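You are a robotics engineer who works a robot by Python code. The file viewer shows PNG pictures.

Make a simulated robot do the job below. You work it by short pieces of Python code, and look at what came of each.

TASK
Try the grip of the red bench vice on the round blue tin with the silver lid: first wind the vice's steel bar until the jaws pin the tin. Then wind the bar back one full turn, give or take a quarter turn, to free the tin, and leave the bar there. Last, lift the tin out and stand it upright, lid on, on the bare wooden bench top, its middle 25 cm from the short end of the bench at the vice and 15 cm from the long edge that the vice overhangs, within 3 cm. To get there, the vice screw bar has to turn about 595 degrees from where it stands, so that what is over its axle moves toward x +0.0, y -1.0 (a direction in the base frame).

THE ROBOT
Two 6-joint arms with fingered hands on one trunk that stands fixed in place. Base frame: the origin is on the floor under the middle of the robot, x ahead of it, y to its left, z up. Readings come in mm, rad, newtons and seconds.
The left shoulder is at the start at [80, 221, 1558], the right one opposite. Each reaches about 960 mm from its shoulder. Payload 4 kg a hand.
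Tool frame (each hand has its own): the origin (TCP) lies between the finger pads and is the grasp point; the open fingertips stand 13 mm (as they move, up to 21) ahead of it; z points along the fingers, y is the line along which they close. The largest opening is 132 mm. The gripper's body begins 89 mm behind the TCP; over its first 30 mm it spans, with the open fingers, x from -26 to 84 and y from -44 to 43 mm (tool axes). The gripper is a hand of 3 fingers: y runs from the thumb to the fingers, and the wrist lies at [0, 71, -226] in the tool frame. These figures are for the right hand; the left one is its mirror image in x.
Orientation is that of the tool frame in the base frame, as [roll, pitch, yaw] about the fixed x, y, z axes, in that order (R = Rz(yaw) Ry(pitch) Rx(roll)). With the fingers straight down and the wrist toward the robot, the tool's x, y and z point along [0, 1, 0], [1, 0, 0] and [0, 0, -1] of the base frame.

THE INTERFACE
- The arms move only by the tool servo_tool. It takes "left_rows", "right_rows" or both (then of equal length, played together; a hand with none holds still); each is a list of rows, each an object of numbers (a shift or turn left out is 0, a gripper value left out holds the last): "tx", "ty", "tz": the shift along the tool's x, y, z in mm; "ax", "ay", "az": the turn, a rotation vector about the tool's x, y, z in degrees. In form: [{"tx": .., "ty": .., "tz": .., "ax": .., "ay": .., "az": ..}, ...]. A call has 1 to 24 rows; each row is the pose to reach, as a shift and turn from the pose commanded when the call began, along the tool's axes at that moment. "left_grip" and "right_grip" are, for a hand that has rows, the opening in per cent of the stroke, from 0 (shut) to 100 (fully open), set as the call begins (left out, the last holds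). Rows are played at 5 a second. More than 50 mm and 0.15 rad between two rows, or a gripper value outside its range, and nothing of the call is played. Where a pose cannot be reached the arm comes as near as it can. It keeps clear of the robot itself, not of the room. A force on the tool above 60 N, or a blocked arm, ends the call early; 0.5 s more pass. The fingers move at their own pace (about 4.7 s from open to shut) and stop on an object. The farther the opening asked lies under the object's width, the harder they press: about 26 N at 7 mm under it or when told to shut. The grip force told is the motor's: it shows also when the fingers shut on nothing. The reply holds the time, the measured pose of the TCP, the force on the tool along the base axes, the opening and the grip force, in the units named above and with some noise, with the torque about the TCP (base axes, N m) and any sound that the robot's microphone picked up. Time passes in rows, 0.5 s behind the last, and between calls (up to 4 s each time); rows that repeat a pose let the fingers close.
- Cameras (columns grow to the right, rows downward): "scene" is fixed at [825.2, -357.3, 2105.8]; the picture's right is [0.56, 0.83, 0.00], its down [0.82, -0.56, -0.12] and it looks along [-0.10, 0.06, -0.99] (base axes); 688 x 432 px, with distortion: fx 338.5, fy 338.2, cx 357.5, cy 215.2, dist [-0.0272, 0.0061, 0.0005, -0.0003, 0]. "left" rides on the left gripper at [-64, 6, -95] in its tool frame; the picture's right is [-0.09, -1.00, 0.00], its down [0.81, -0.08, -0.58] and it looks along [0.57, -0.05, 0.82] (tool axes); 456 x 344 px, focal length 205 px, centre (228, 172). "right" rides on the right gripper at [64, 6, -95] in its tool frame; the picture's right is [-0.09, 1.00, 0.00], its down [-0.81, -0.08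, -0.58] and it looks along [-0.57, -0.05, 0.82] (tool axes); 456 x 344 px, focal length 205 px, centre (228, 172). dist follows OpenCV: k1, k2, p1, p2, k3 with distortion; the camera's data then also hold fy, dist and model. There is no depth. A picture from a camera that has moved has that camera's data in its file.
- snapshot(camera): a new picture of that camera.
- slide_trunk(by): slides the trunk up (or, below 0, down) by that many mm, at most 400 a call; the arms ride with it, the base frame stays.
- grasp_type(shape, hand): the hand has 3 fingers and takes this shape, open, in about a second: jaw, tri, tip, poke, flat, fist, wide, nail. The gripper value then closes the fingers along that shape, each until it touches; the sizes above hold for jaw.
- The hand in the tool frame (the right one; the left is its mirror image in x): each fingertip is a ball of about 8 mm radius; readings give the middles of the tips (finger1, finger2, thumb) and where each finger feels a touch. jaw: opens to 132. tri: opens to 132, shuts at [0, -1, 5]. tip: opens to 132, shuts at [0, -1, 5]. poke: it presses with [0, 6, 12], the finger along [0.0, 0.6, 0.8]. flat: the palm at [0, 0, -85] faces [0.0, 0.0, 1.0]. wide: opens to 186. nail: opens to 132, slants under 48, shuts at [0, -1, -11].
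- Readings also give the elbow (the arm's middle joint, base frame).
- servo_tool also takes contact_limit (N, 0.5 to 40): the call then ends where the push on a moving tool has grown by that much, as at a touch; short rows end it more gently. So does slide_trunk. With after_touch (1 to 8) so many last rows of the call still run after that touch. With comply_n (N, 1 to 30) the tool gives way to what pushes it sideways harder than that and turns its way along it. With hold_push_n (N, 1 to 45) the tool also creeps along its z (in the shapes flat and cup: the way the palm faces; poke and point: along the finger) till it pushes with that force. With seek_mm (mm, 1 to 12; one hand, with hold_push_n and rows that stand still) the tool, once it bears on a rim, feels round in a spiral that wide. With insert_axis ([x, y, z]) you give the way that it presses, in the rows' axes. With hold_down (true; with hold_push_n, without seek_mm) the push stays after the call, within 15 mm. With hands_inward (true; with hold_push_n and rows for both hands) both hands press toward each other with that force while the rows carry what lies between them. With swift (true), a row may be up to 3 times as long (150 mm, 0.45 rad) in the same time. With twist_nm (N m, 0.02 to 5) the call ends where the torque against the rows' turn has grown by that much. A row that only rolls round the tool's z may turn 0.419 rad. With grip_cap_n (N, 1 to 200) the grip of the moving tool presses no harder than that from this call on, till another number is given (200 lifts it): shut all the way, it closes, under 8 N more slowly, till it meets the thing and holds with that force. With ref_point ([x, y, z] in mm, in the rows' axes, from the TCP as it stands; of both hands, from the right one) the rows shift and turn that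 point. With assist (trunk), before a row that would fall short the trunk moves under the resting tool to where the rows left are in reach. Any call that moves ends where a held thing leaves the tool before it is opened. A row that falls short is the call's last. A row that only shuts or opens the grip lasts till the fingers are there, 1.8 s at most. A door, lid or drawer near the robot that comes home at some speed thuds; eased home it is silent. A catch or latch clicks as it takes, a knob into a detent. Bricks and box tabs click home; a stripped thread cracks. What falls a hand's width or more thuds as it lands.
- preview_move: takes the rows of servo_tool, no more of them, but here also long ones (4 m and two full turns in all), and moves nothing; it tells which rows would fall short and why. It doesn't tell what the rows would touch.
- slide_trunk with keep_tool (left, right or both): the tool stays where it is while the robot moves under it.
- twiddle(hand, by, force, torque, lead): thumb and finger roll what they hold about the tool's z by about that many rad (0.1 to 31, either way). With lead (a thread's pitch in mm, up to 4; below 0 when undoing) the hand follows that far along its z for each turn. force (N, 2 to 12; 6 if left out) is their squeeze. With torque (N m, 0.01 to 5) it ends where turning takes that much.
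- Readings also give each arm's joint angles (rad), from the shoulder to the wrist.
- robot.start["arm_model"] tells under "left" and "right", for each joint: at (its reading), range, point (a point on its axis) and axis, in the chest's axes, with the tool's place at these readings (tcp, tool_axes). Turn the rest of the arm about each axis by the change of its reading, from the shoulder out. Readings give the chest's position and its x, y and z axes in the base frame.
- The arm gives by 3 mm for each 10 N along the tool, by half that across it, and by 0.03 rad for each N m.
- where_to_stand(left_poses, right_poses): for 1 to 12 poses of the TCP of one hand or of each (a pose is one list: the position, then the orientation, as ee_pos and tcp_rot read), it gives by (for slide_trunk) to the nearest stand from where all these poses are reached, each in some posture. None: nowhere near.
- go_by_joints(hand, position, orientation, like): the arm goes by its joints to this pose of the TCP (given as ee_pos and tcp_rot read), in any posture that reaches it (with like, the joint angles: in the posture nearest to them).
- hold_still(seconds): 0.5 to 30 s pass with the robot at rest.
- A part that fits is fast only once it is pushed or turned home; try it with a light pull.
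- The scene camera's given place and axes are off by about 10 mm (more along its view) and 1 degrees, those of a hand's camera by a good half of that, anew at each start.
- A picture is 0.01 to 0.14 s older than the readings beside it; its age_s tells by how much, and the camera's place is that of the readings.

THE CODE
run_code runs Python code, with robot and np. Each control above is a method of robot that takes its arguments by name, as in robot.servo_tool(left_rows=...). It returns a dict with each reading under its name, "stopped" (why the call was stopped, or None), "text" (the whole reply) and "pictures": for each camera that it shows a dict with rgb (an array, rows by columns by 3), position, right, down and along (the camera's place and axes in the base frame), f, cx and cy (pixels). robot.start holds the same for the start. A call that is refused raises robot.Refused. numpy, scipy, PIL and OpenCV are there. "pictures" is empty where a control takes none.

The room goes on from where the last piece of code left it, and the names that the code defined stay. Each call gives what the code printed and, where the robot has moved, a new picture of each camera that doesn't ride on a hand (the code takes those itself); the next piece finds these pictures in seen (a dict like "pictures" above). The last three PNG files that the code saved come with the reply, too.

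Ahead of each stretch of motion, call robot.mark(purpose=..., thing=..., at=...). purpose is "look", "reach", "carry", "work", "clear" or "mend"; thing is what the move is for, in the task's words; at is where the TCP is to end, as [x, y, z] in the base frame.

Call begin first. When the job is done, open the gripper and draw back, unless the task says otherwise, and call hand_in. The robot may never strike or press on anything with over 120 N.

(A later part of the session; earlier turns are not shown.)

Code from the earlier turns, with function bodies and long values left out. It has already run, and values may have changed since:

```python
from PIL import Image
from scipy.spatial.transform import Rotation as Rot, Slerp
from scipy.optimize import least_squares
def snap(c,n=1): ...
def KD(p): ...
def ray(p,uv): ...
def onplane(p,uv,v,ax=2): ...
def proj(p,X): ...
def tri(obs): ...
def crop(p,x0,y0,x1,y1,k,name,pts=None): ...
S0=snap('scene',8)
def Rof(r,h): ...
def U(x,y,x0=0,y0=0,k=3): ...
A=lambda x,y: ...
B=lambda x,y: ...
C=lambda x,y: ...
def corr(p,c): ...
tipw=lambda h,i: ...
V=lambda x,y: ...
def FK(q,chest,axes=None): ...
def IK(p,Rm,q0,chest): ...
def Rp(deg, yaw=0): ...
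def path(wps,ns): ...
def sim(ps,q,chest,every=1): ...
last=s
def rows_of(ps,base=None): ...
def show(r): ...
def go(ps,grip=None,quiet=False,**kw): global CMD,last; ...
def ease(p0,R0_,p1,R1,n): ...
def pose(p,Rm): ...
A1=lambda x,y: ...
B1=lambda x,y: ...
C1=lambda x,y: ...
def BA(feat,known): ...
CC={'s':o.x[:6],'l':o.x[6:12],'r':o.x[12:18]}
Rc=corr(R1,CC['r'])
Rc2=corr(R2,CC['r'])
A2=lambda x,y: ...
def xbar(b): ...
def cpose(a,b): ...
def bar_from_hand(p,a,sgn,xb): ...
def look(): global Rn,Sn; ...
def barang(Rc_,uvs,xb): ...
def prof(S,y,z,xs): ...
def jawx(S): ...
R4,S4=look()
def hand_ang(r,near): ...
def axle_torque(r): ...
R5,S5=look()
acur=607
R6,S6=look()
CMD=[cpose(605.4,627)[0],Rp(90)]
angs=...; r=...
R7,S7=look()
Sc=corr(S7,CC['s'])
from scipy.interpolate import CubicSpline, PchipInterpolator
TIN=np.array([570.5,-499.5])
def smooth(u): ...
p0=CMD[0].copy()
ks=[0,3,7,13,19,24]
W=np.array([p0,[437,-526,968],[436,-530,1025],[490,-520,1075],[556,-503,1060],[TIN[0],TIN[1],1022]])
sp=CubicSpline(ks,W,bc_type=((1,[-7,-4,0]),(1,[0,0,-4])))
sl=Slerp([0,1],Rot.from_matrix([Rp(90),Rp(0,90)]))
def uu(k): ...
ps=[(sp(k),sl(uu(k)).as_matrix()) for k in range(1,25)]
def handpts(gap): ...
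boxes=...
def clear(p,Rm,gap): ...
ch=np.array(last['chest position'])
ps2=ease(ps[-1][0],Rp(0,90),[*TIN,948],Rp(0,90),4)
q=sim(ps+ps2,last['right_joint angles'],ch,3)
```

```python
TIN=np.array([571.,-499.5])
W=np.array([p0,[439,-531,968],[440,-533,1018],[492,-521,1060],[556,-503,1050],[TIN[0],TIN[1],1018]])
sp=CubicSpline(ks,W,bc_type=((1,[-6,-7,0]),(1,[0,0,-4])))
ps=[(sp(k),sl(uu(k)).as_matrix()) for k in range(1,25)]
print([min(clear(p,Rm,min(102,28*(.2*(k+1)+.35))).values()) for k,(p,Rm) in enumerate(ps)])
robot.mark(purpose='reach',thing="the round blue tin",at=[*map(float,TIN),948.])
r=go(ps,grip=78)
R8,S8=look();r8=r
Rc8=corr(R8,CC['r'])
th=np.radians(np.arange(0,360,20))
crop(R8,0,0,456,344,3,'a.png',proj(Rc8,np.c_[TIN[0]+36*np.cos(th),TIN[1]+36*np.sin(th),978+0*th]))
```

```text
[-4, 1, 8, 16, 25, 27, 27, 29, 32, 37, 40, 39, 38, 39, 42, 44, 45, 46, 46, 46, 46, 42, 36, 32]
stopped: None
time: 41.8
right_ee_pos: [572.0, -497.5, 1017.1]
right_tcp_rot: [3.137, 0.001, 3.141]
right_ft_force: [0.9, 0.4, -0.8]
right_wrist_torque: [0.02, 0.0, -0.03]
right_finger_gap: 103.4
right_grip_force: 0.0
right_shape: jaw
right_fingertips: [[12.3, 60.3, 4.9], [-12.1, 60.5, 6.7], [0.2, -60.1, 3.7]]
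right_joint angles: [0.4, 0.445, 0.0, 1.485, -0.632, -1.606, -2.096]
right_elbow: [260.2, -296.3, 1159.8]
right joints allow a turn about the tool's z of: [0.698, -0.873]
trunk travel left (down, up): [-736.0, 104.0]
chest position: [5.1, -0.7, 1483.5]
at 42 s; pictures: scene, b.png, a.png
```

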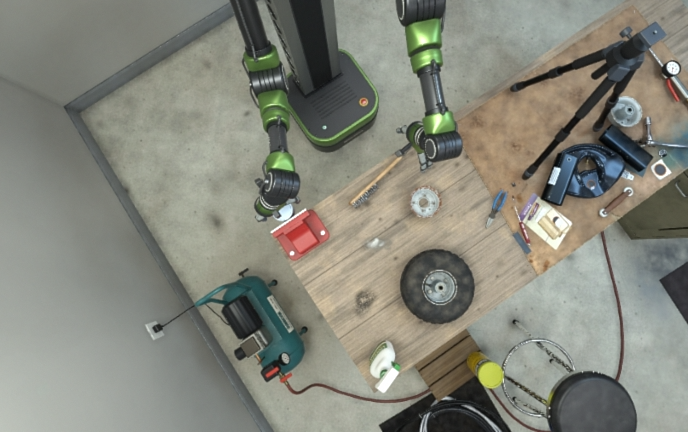

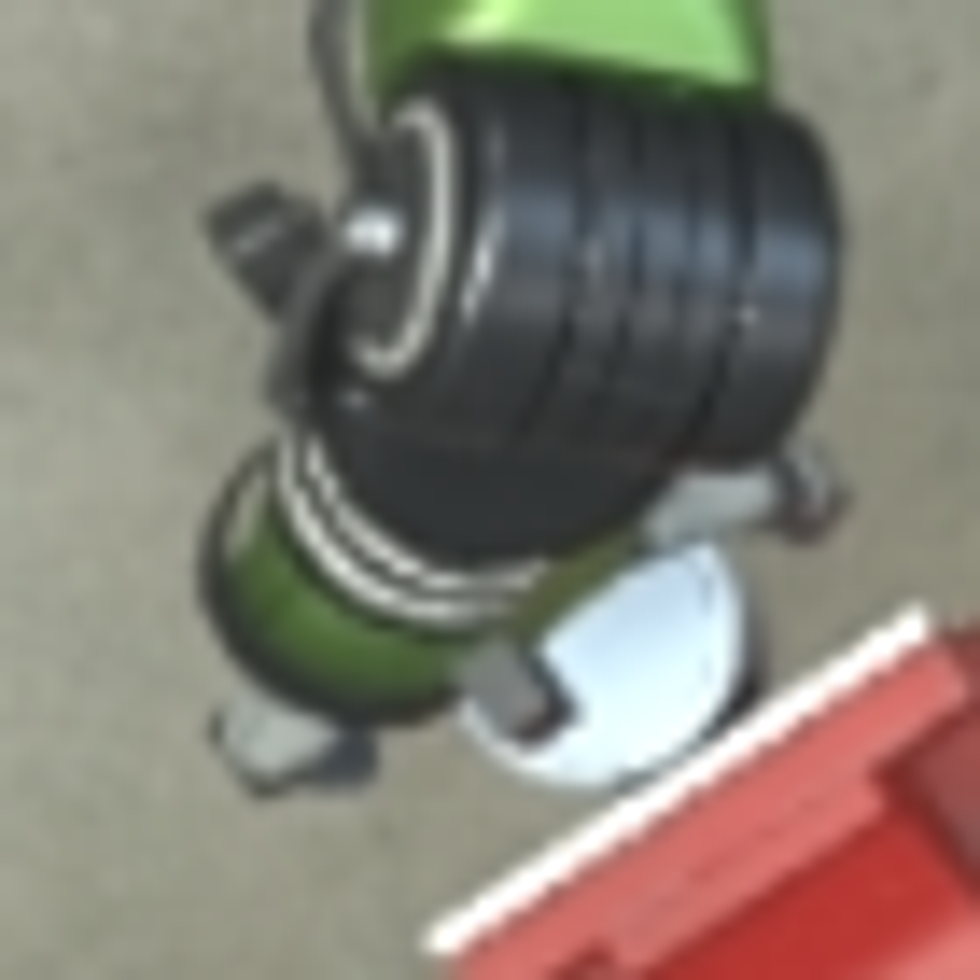

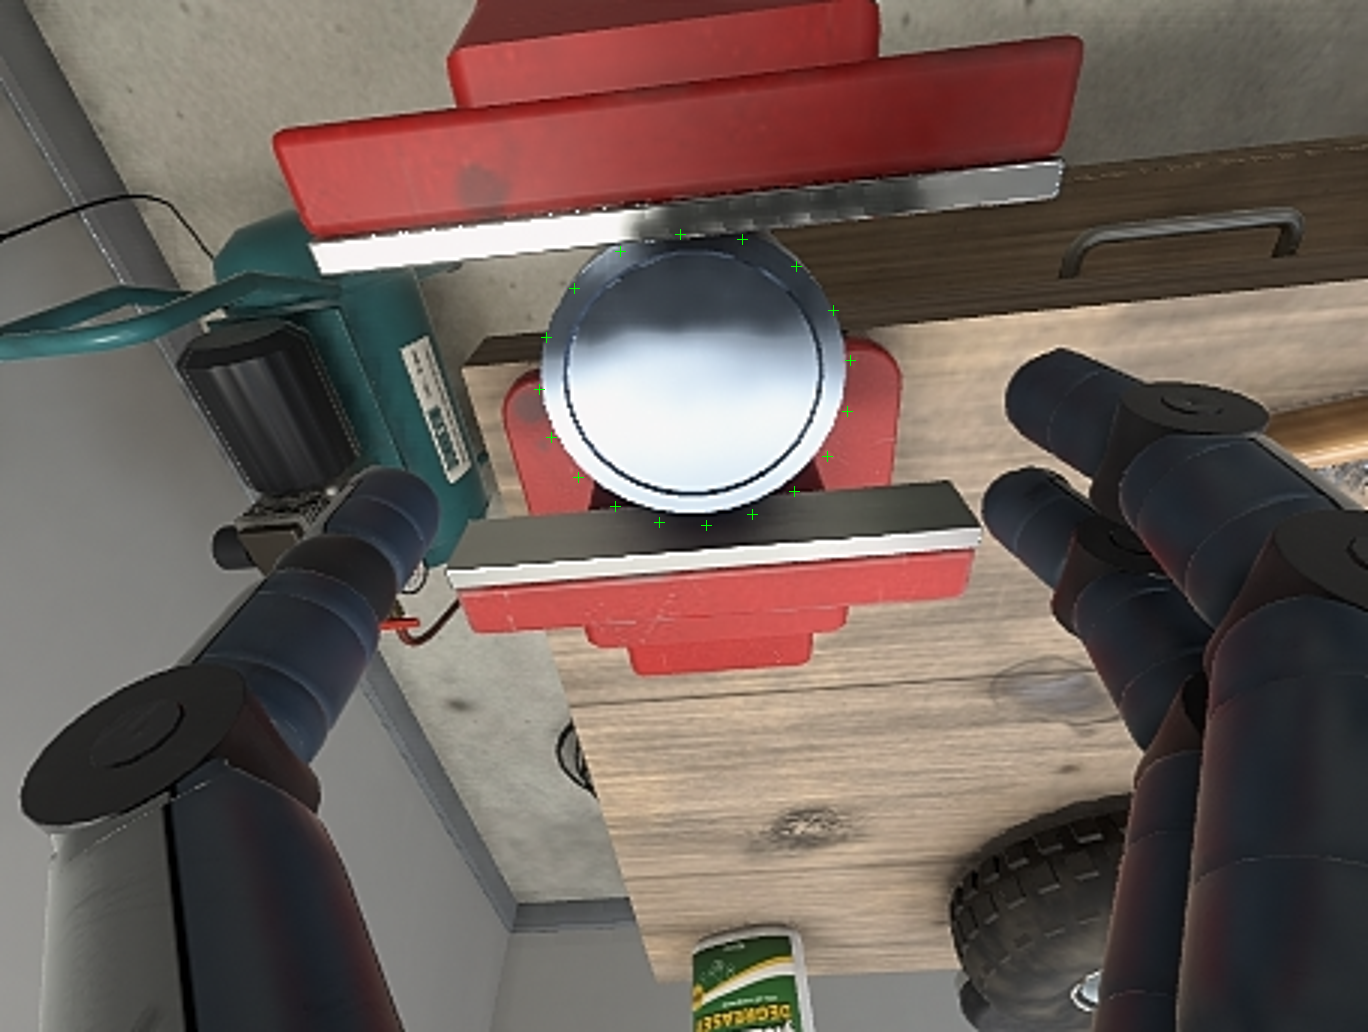

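```python
ring=np.array([onplane(Rc8,U(*uv),978) for uv in [(566,380),(822,365),(698,494),(693,250),(600,290),(790,455)]])
o_=least_squares(lambda v:np.hypot(ring[:,0]-v[0],ring[:,1]-v[1])-v[2],[570,-500,30]);print(o_.x,o_.fun)
for n,uv,uvs in [('fj-',U(448,570),V(423,937)),('fj+',U(980,527),V(918,606))]: print(n,onplane(Rc8,uv,980),tri([(Rc8,uv),(Sc,uvs)]))
print('fj+ top',tri([(Rc8,U(980,527)),(Rc2,A2(880,178))]))
for n,uv in [('mj-',U(321,274)),('mj+',U(1058,197))]: print(n,onplane(Rc8,uv,980))
for n,uv in [('corner',U(465,365)),('long',U(900,325)),('long',U(1360,281)),('short',U(565,700)),('short',U(655,978)),('stain',U(1055,690))]: print(n,onplane(Rc8,uv,854))
print('corner tri',tri([(Rc8,U(465,365)),(Rc,A1(244,843)),(corr(R4,CC['r']),U(579,413))]))
```

```text
[ 567.624 -499.432   29.423] [-0.056 -0.262 -0.111  0.086  0.045  0.298]
fj- [ 613.922 -571.772  980.   ] (array([ 611.482, -570.465,  983.013]), [0.4, 0.4])
fj+ [ 613.044 -427.747  980.   ] (array([ 610.999, -429.256,  982.686]), [0.1, 0.1])
fj+ top (array([ 611.321, -429.576,  981.909]), [0.7, 0.7])
mj- [ 535.226 -572.827  980.   ]
mj+ [ 534.902 -427.045  980.   ]
corner [ 601.073 -600.352  854.   ]
long [ 601.279 -413.883  854.   ]
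long [ 600.784 -230.724  854.   ]
short [ 826.77  -603.374  854.   ]
short [1293.109 -602.079  854.   ]
stain [ 847.667 -290.245  854.   ]
corner tri (array([ 600.723, -600.957,  854.334]), [0.8, 1.5, 1.5])
at 42 s; pictures: none, as the robot has not moved
```

```python
G=np.array([567.5,-501.5,947.]);Rg=Rp(0,90)
robot.mark(purpose='reach',thing="the round blue tin",at=G.tolist())
r=go(ease(CMD[0],Rg,G,Rg,7),grip=70)
if not r['stopped'] and np.linalg.norm(r['right_ft_force'])<4:
    r=go([(G,Rg)],grip=42,grip_cap_n=22)
R9,S9=look();r9=r
```

```text
stopped: None
time: 43.7
right_ee_pos: [566.7, -502.1, 945.4]
right_tcp_rot: [3.137, 0.001, 3.141]
right_ft_force: [-0.1, 0.1, 0.7]
right_wrist_torque: [0.01, 0.0, -0.03]
right_finger_gap: 93.7
right_grip_force: 0.0
right_shape: jaw
right_fingertips: [[11.7, 54.6, 5.6], [-12.2, 54.2, 6.8], [-0.4, -54.7, 4.4]]
right_joint angles: [0.407, 0.407, 0.0, 1.335, -0.634, -1.449, -1.991]
right_elbow: [246.6, -293.9, 1155.1]
right joints allow a turn about the tool's z of: [1.047, -0.873]
trunk travel left (down, up): [-736.0, 104.0]
chest position: [5.1, -0.8, 1483.5]
stopped: None
time: 45.3
right_ee_pos: [567.6, -500.7, 944.7]
right_tcp_rot: [3.135, 0.001, 3.141]
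right_ft_force: [-0.6, 0.3, 0.3]
right_mean force: [-0.35, 0.07, -0.11]
right_wrist_torque: [0.02, 0.04, 0.01]
right_finger_gap: 59.6
right_grip_force: 16.1
right_shape: jaw
right_fingertips: [[12.1, 38.3, 5.2], [-12.0, 39.7, 4.8], [-0.5, -38.5, 3.2]]
right_touch: [[10.1, 32.4, 4.8], [-9.8, 34.0, 5.1], [-1.1, -32.1, 3.3]]
right_joint angles: [0.408, 0.408, 0.0, 1.332, -0.634, -1.447, -1.99]
right_elbow: [248.5, -290.0, 1155.4]
right joints allow a turn about the tool's z of: [1.047, -0.873]
trunk travel left (down, up): [-736.0, 104.0]
chest position: [5.1, -0.9, 1483.5]
at 45 s; pictures: scene, a.png, b.png
```

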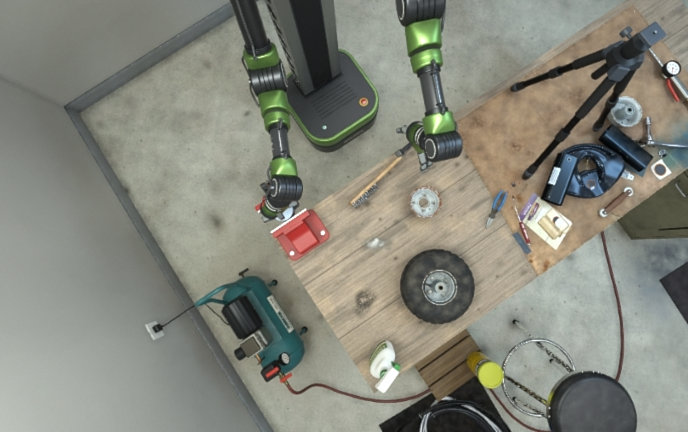

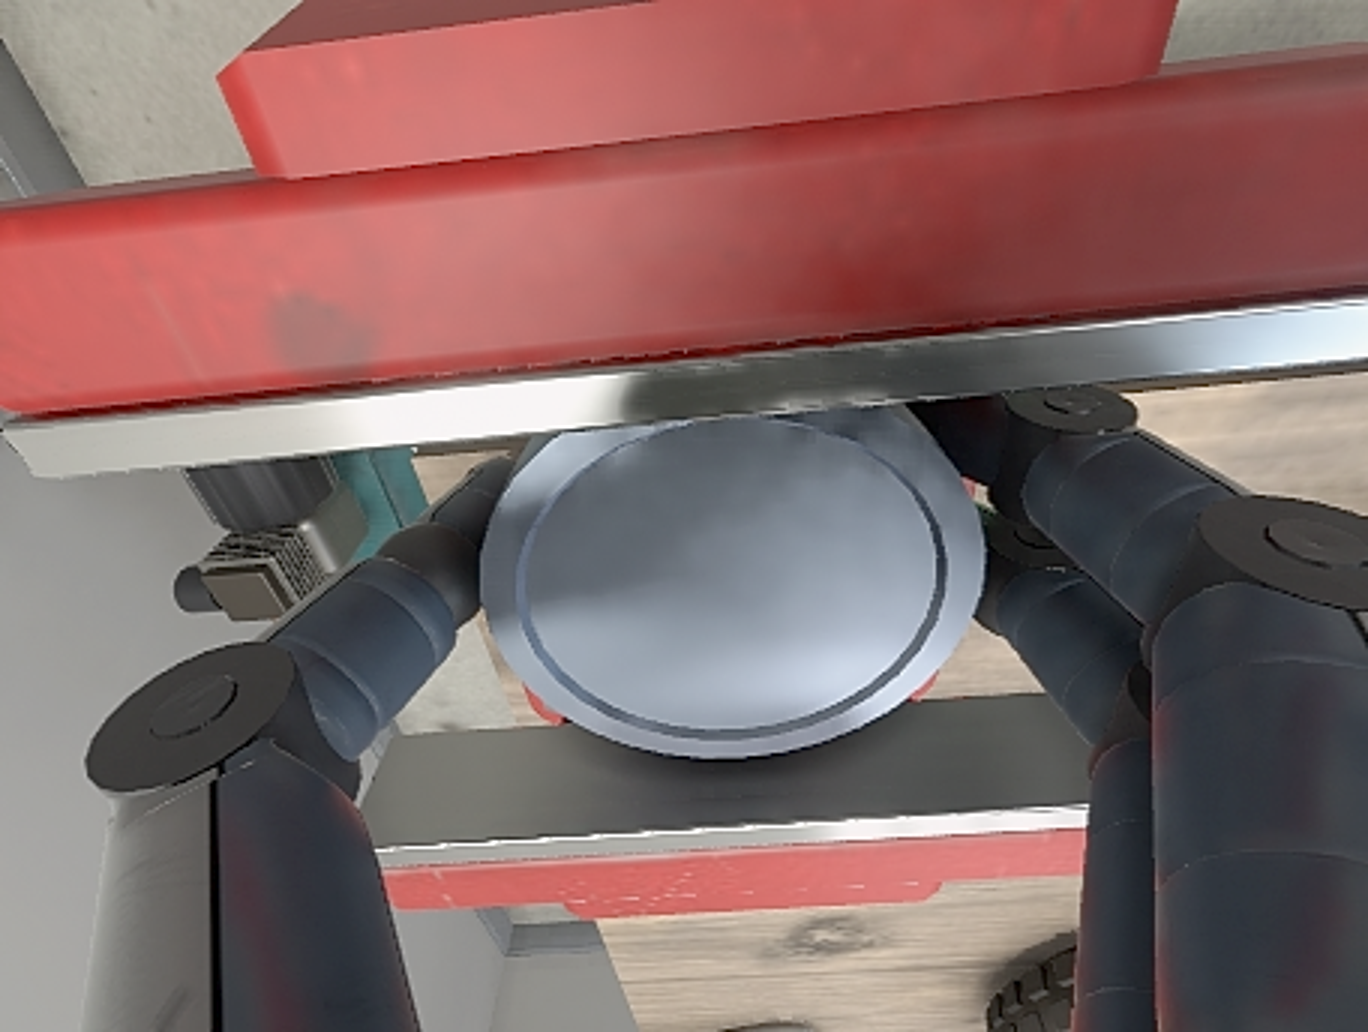

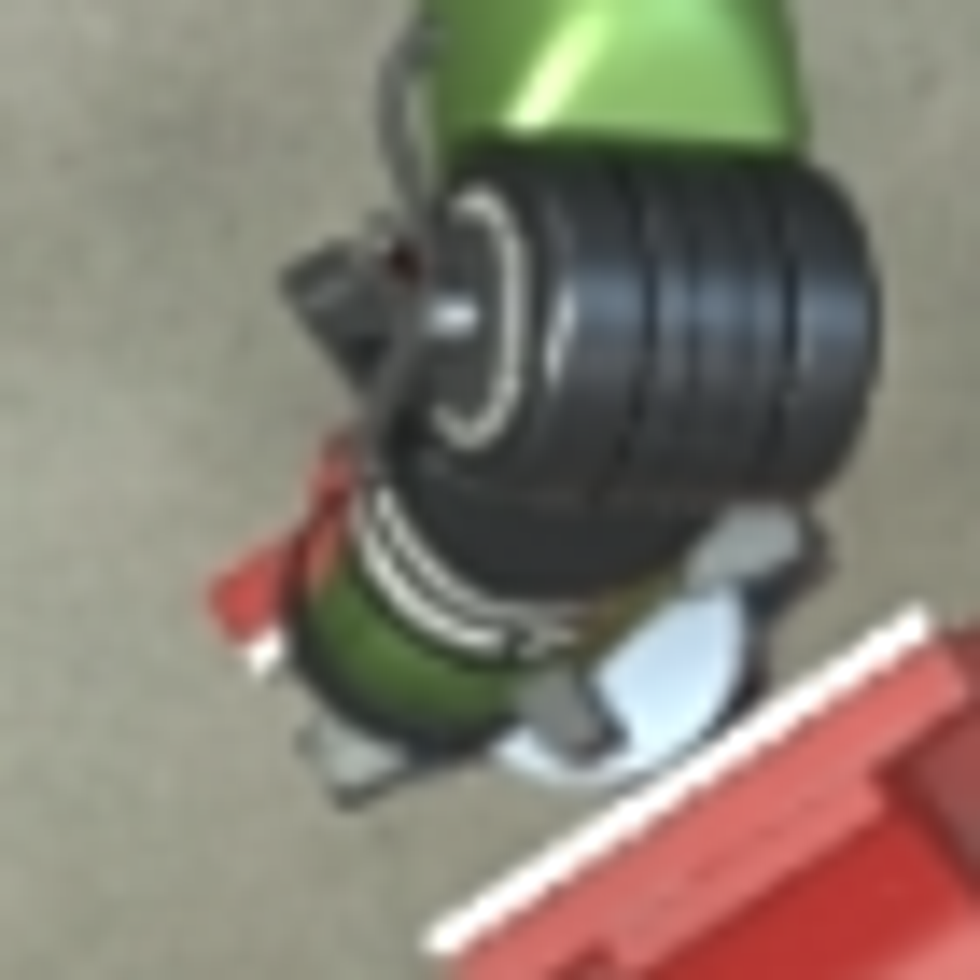

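```python
T=np.array([751.,-351.])
ps=[]
zs=PchipInterpolator([0,1,2,4,7,10,14,19,24],[947,951,960,990,1030,1046,1046,1020,985])
for k in range(1,25):
    u=float(smooth((k-7)/17))
    xy=(G[:2]+[min(k,2)*1.3,0])*(1-u)+T*u
    ps.append((np.r_[xy,zs(k)],Rp(0,90+50*u)))
pv=robot.preview_move(right_rows=rows_of(ps))['text'];print(pv)
assert pv.startswith('every row')
robot.mark(purpose='carry',thing="the round blue tin",at=[751.,-351.,883.])
r=go(ps)
R10,S10=look();r10=r
crop(S10,230,150,420,290,6,'b.png')
```

```text
every row is in reach
right fingertips at the last pose, as now bent (base frame): [[714.0, -334.0, 978.0], [729.0, -315.0, 978.0], [780.0, -374.0, 980.0]]
stopped: None
time: 50.9
right_ee_pos: [750.7, -351.8, 982.8]
right_tcp_rot: [3.14, 0.0, -2.272]
right_ft_force: [-0.1, -0.3, -1.8]
right_wrist_torque: [-0.02, 0.03, 0.01]
right_finger_gap: 59.5
right_grip_force: 15.9
right_shape: jaw
right_fingertips: [[12.1, 38.3, 5.2], [-12.0, 39.7, 4.8], [-0.5, -38.5, 3.2]]
right_touch: [[10.0, 31.7, 5.0], [-9.7, 34.0, 4.8], [-0.7, -31.9, 4.2]]
right_joint angles: [0.134, 0.712, 0.0, 0.934, -0.407, -1.065, -2.482]
right_elbow: [351.8, -256.4, 1222.3]
right joints allow a turn about the tool's z of: [0.698, -0.349]
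trunk travel left (down, up): [-736.0, 104.0]
chest position: [5.8, -2.7, 1483.3]
at 51 s; pictures: scene, a.png, b.png
```

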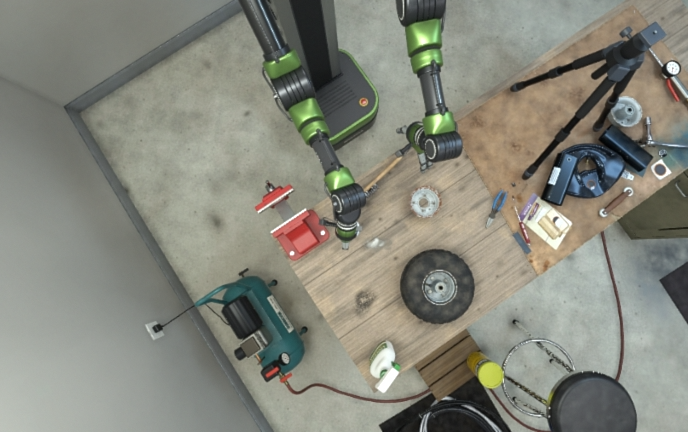

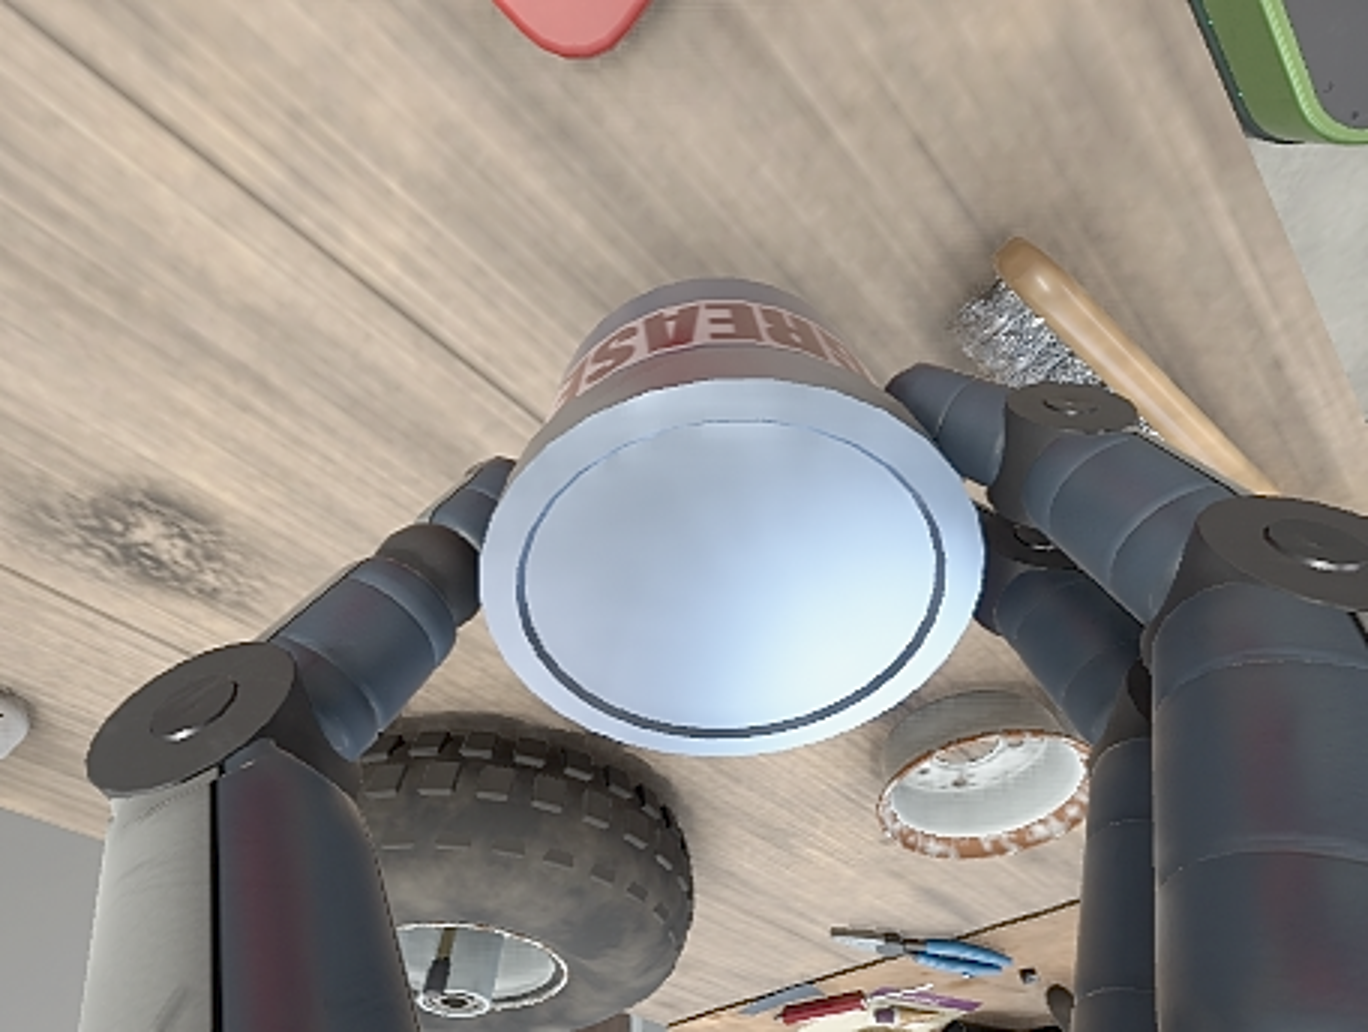

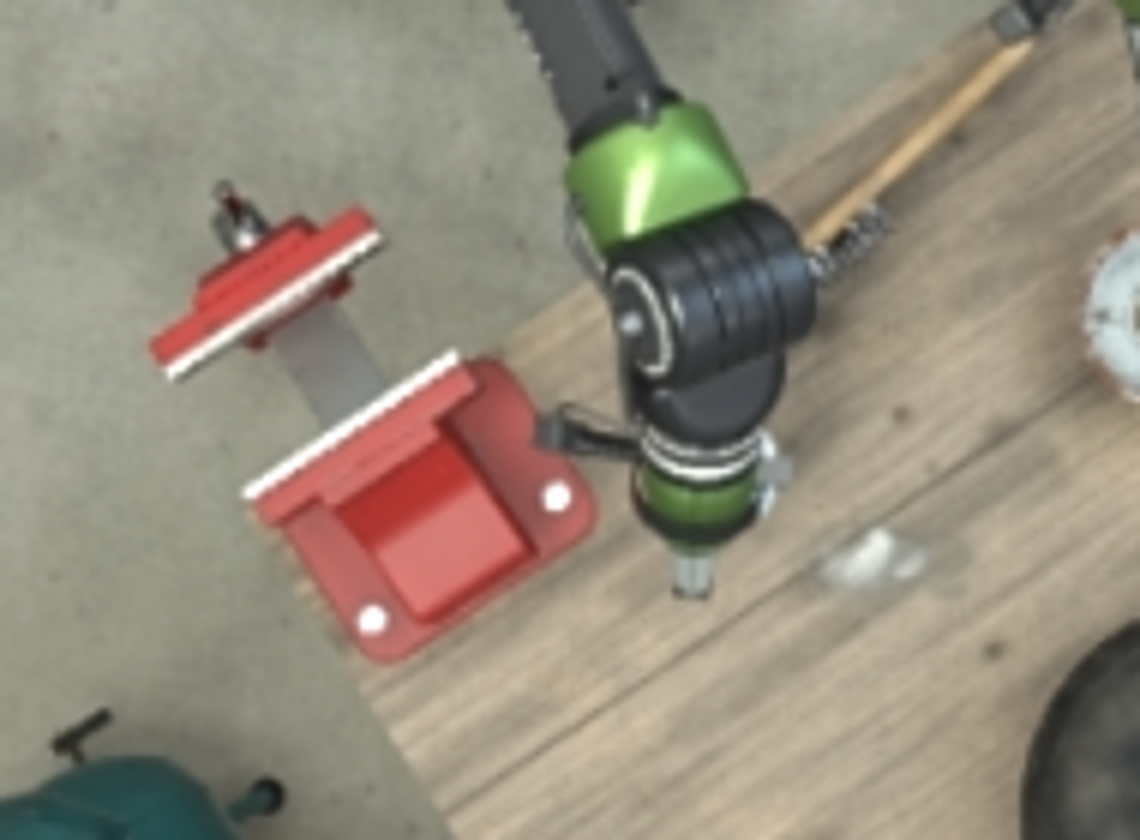

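```python
robot.mark(purpose='carry',thing="the round blue tin",at=[751.,-351.,883.])
r=robot.slide_trunk(by=-84);print(r['stopped'],r['right_ee_pos'],r['right_ft_force'],r['left_ee_pos'],r['left_ft_force'])
CMD[0]=CMD[0]+[0,0,-84]
Rt=CMD[1]
ps=[(CMD[0]-[0,0,d],Rt) for d in np.cumsum([4,3,3]+[1.8]*9)]
r=go(ps,contact_limit=3)
R11,S11=look();r11=r
crop(S11,230,150,420,290,6,'b.png')
```

```text
None [749.4, -351.3, 899.3] [-0.5, -0.2, -1.8] [658.1, -36.4, 973.3] [0.4, -0.6, 0.1]
stopped: stopped in row 9 (right hand): the force on the tool changed by as much as was asked; the commanded pose now lies on the row's line, as far along as the tool got
time: 54.9
right_ee_pos: [750.9, -350.9, 882.3]
right_tcp_rot: [3.137, 0.001, -2.273]
right_ft_force: [0.4, -0.4, -0.4]
right_wrist_torque: [0.04, 0.06, -0.01]
right_finger_gap: 59.5
right_grip_force: 15.2
right_shape: jaw
right_fingertips: [[12.1, 38.3, 5.2], [-12.0, 39.7, 4.8], [-0.5, -38.5, 3.2]]
right_touch: [[9.6, 32.9, 5.0], [-10.1, 33.2, 5.5], [-1.1, -31.4, 3.0]]
right_joint angles: [0.134, 0.723, 0.0, 0.873, -0.417, -1.019, -2.457]
right_elbow: [351.6, -254.5, 1140.7]
right joints allow a turn about the tool's z of: [0.698, -0.349]
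trunk travel left (down, up): [-651.0, 189.0]
chest position: [5.6, -0.6, 1398.0]
stopped in row 9 (right hand): the force on the tool changed by as much as was asked; the commanded pose now lies on the row's line, as far along as the tool got
at 55 s; pictures: scene, a.png, b.png
```

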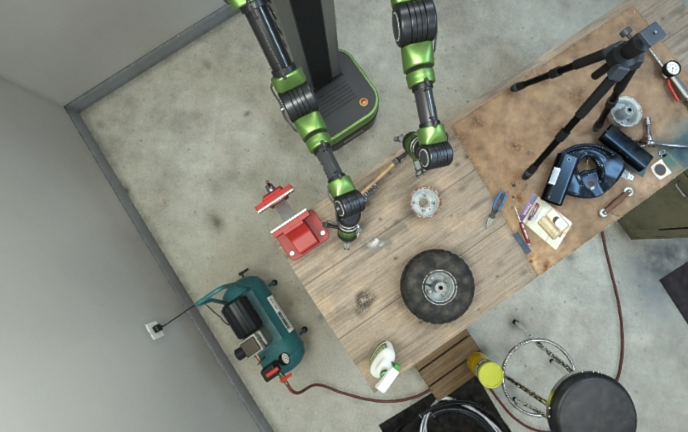

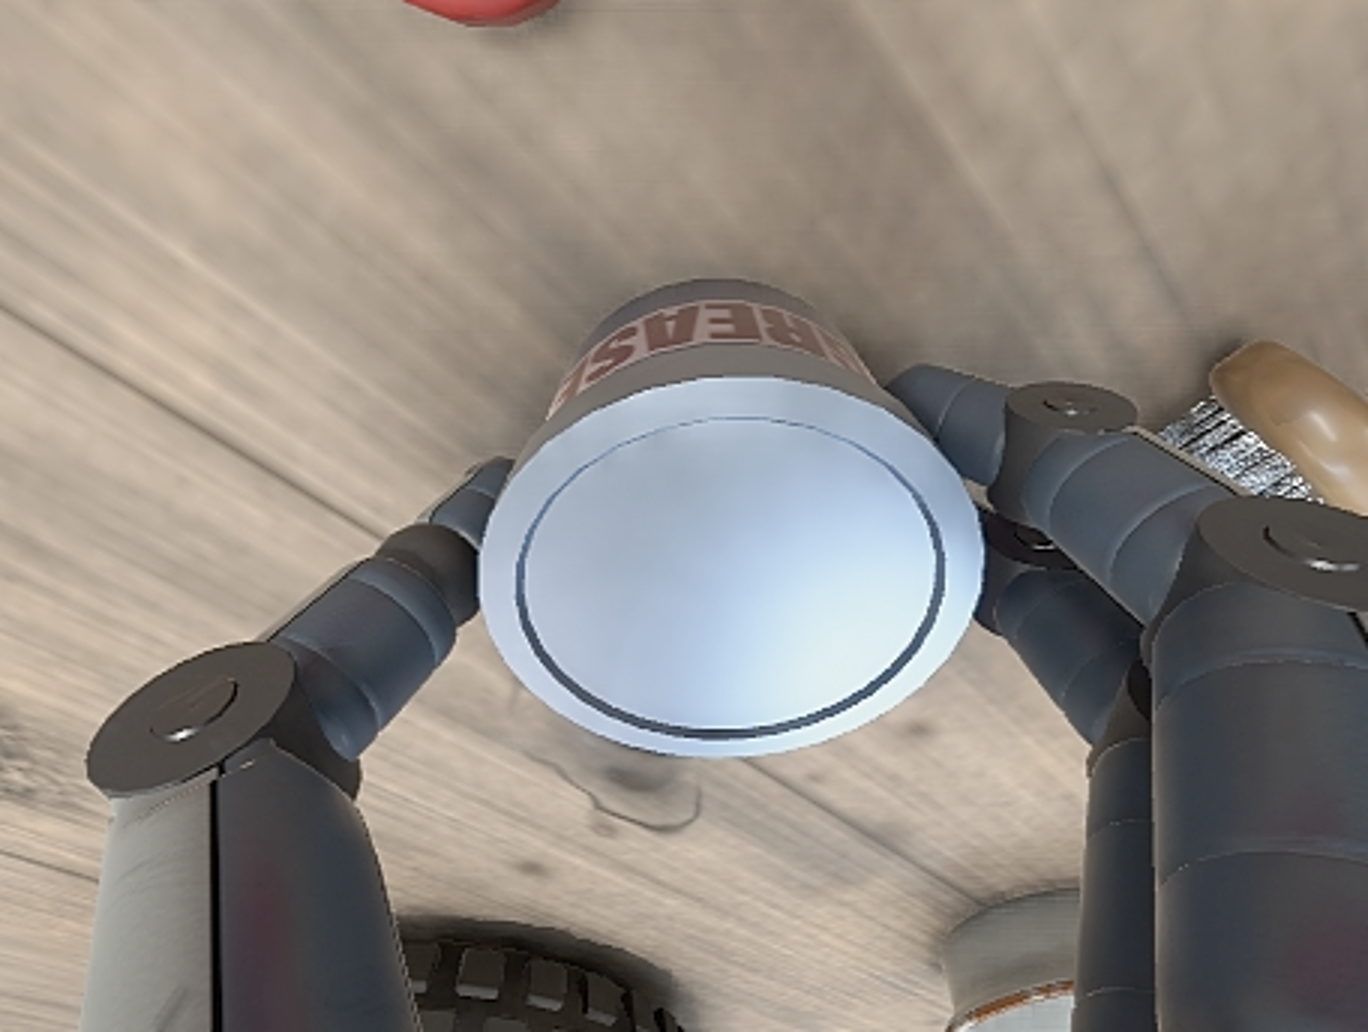

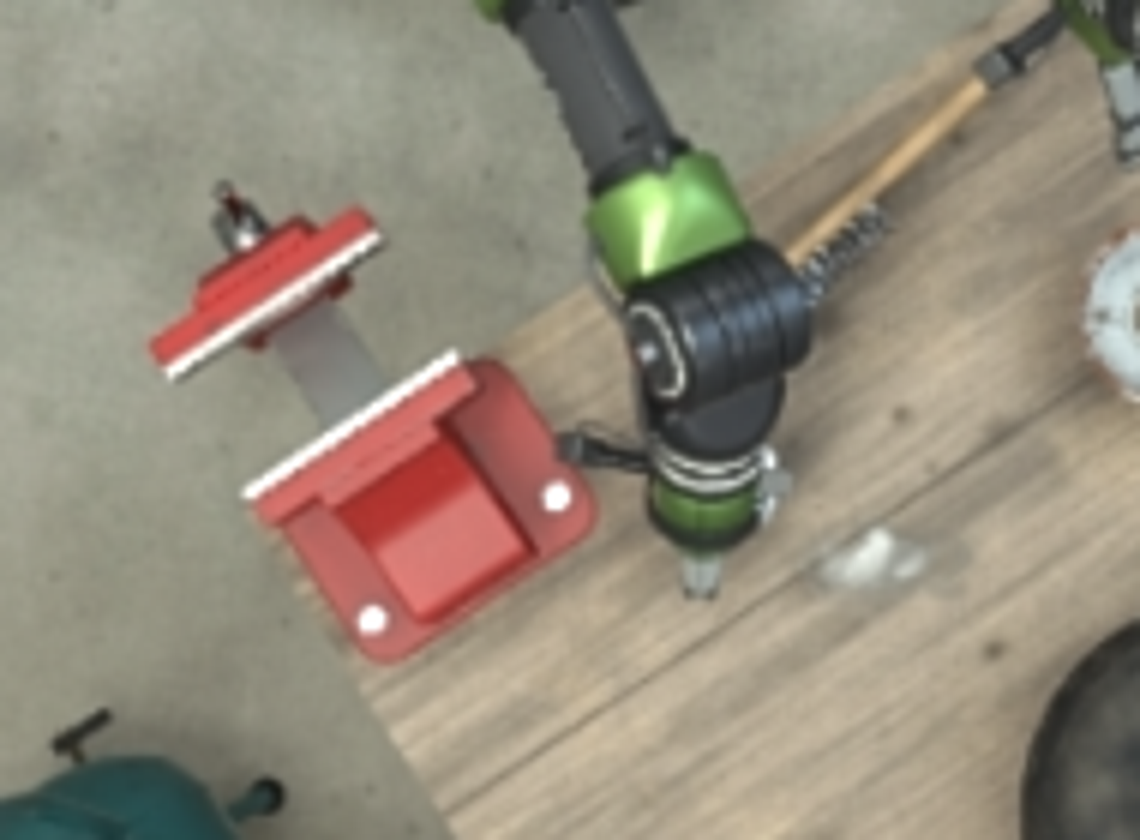

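```python
E=np.array([655.,-335.,1060.])
robot.mark(purpose='clear',thing="the round blue tin",at=E.tolist())
P0=CMD[0].copy();Rt=CMD[1]
r=go([(P0,Rt)],grip=70,quiet=True);print(r['right_finger_gap'],r.get('right_touch'))
assert r['right_finger_gap']>85
ps=[]
for k in range(1,15):
    u=float(smooth((k-6)/8));w=float(smooth(k/14))
    ps.append((np.r_[P0[:2]*(1-u)+E[:2]*u,P0[2]+(E[2]-P0[2])*w],Rt))
r=go(ps,grip=100)
R12,S12=look()
Sc=corr(S12,CC['s']);Rc12=corr(R12,CC['r'])
circle=np.c_[751+35.5*np.cos(th),-351+35.5*np.sin(th),916+0*th]
crop(S12,230,150,420,290,6,'b.png',proj(Sc,circle))
crop(R12,0,0,456,344,3,'a.png',proj(Rc12,circle))
print(jawx(S12))
Image.fromarray(np.clip(np.abs(S12['rgb'].astype(int)-S0['rgb'])*3,0,255).astype(np.uint8)).resize((1376,864)).save('c.png')
```

```text
91.8 None
stopped: None
time: 59.7
right_ee_pos: [654.2, -336.4, 1059.9]
right_tcp_rot: [3.14, 0.001, -2.273]
right_ft_force: [0.3, -0.3, 0.1]
right_wrist_torque: [0.03, 0.01, -0.03]
right_finger_gap: 131.6
right_grip_force: 0.0
right_shape: jaw
right_fingertips: [[12.1, 74.6, 4.9], [-12.0, 73.4, 5.7], [0.4, -75.0, 4.0]]
right_joint angles: [0.131, 0.559, 0.0, 1.698, -0.356, -1.635, -2.707]
right_elbow: [309.6, -252.0, 1099.2]
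right joints allow a turn about the tool's z of: [0.873, -0.349]
trunk travel left (down, up): [-651.0, 189.0]
chest position: [4.9, -0.4, 1398.1]
[531.64 613.99]
at 60 s; pictures: scene, b.png, a.png, c.png
```

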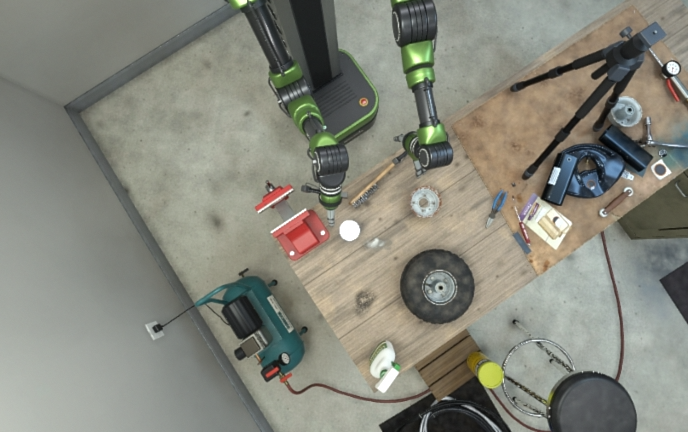

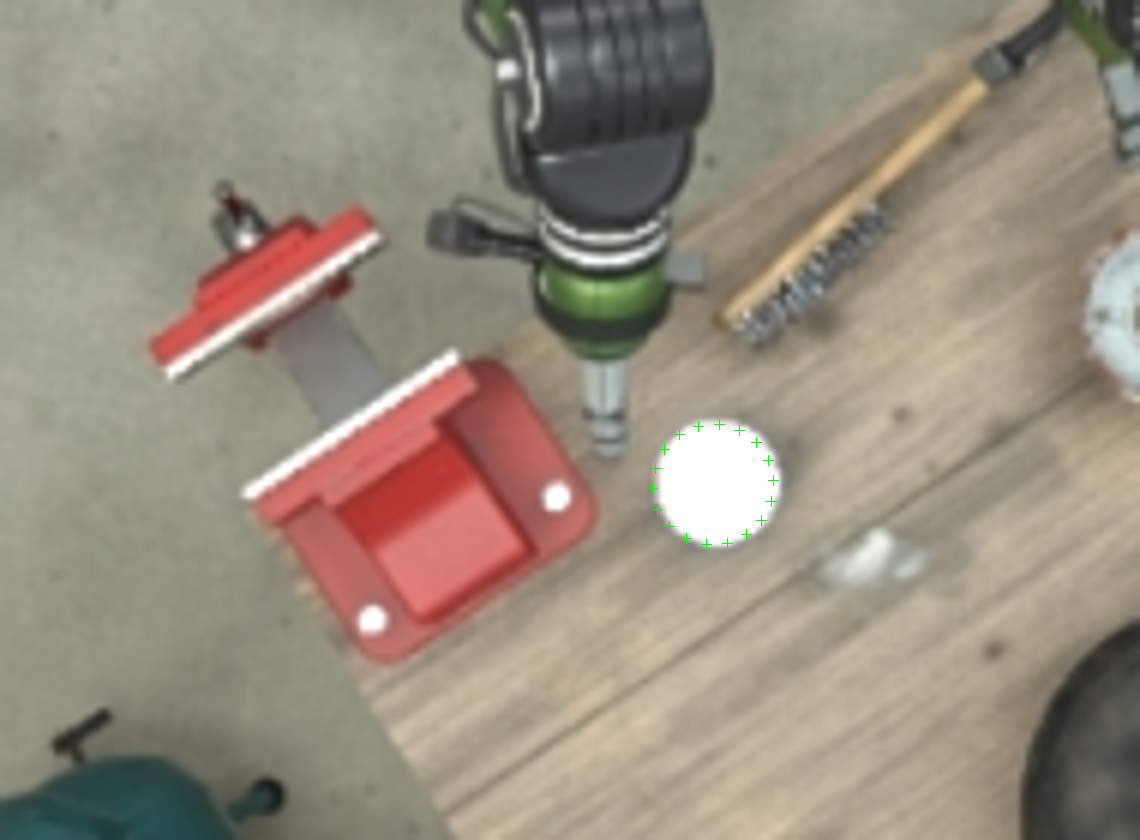

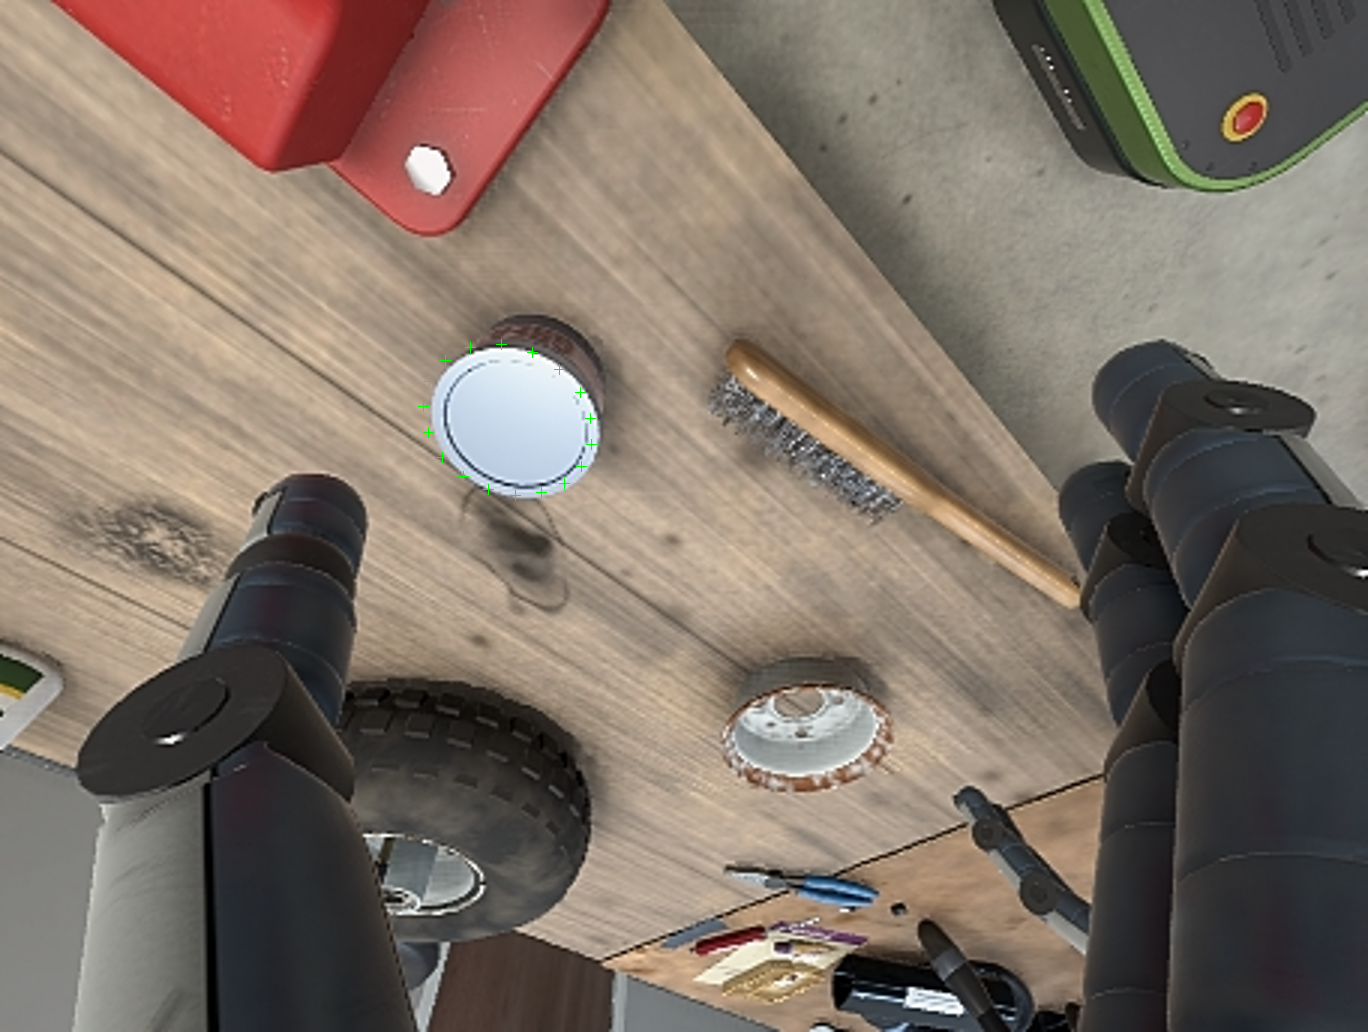

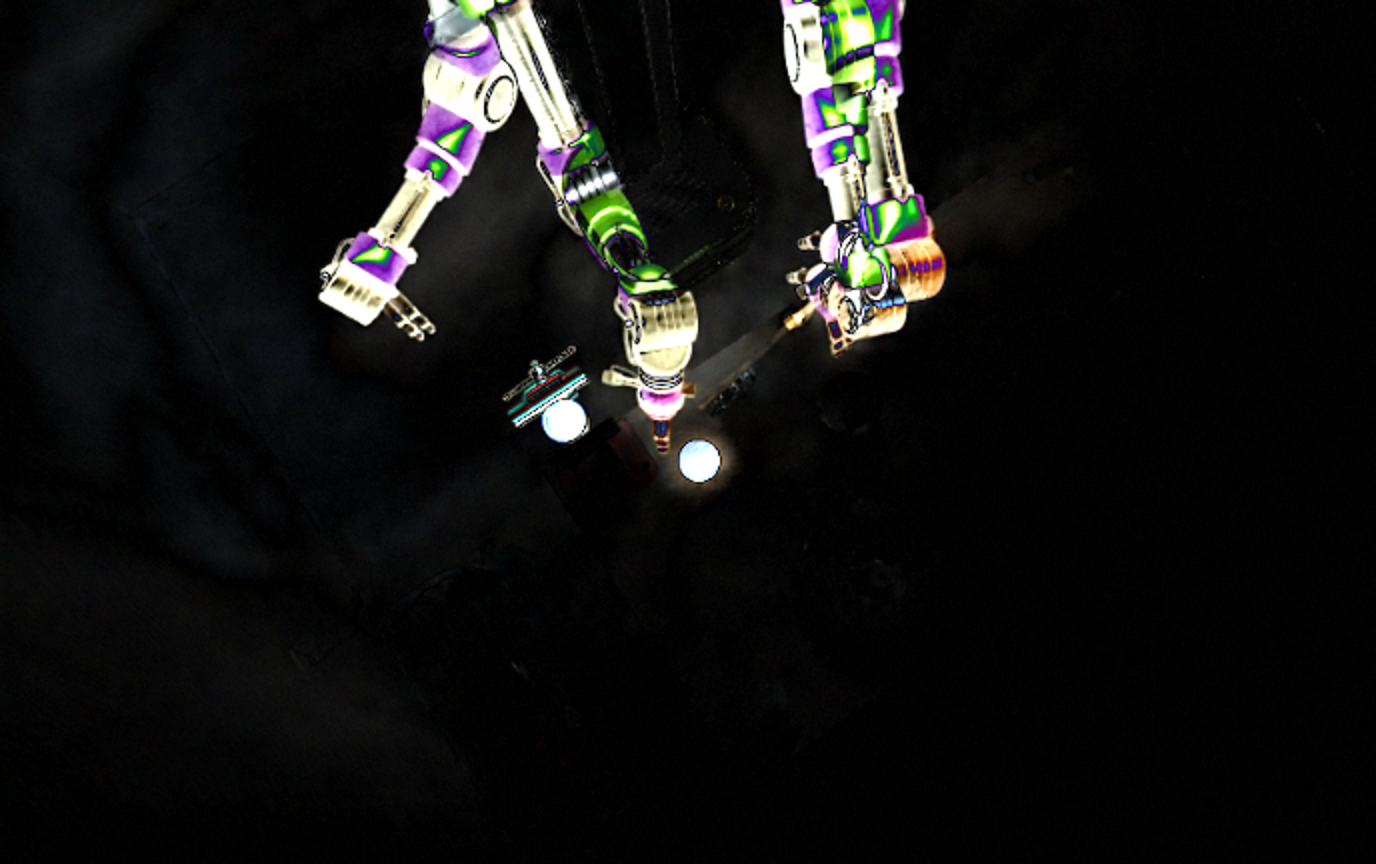

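Request:
hand_in()

```text
Handed in.
```

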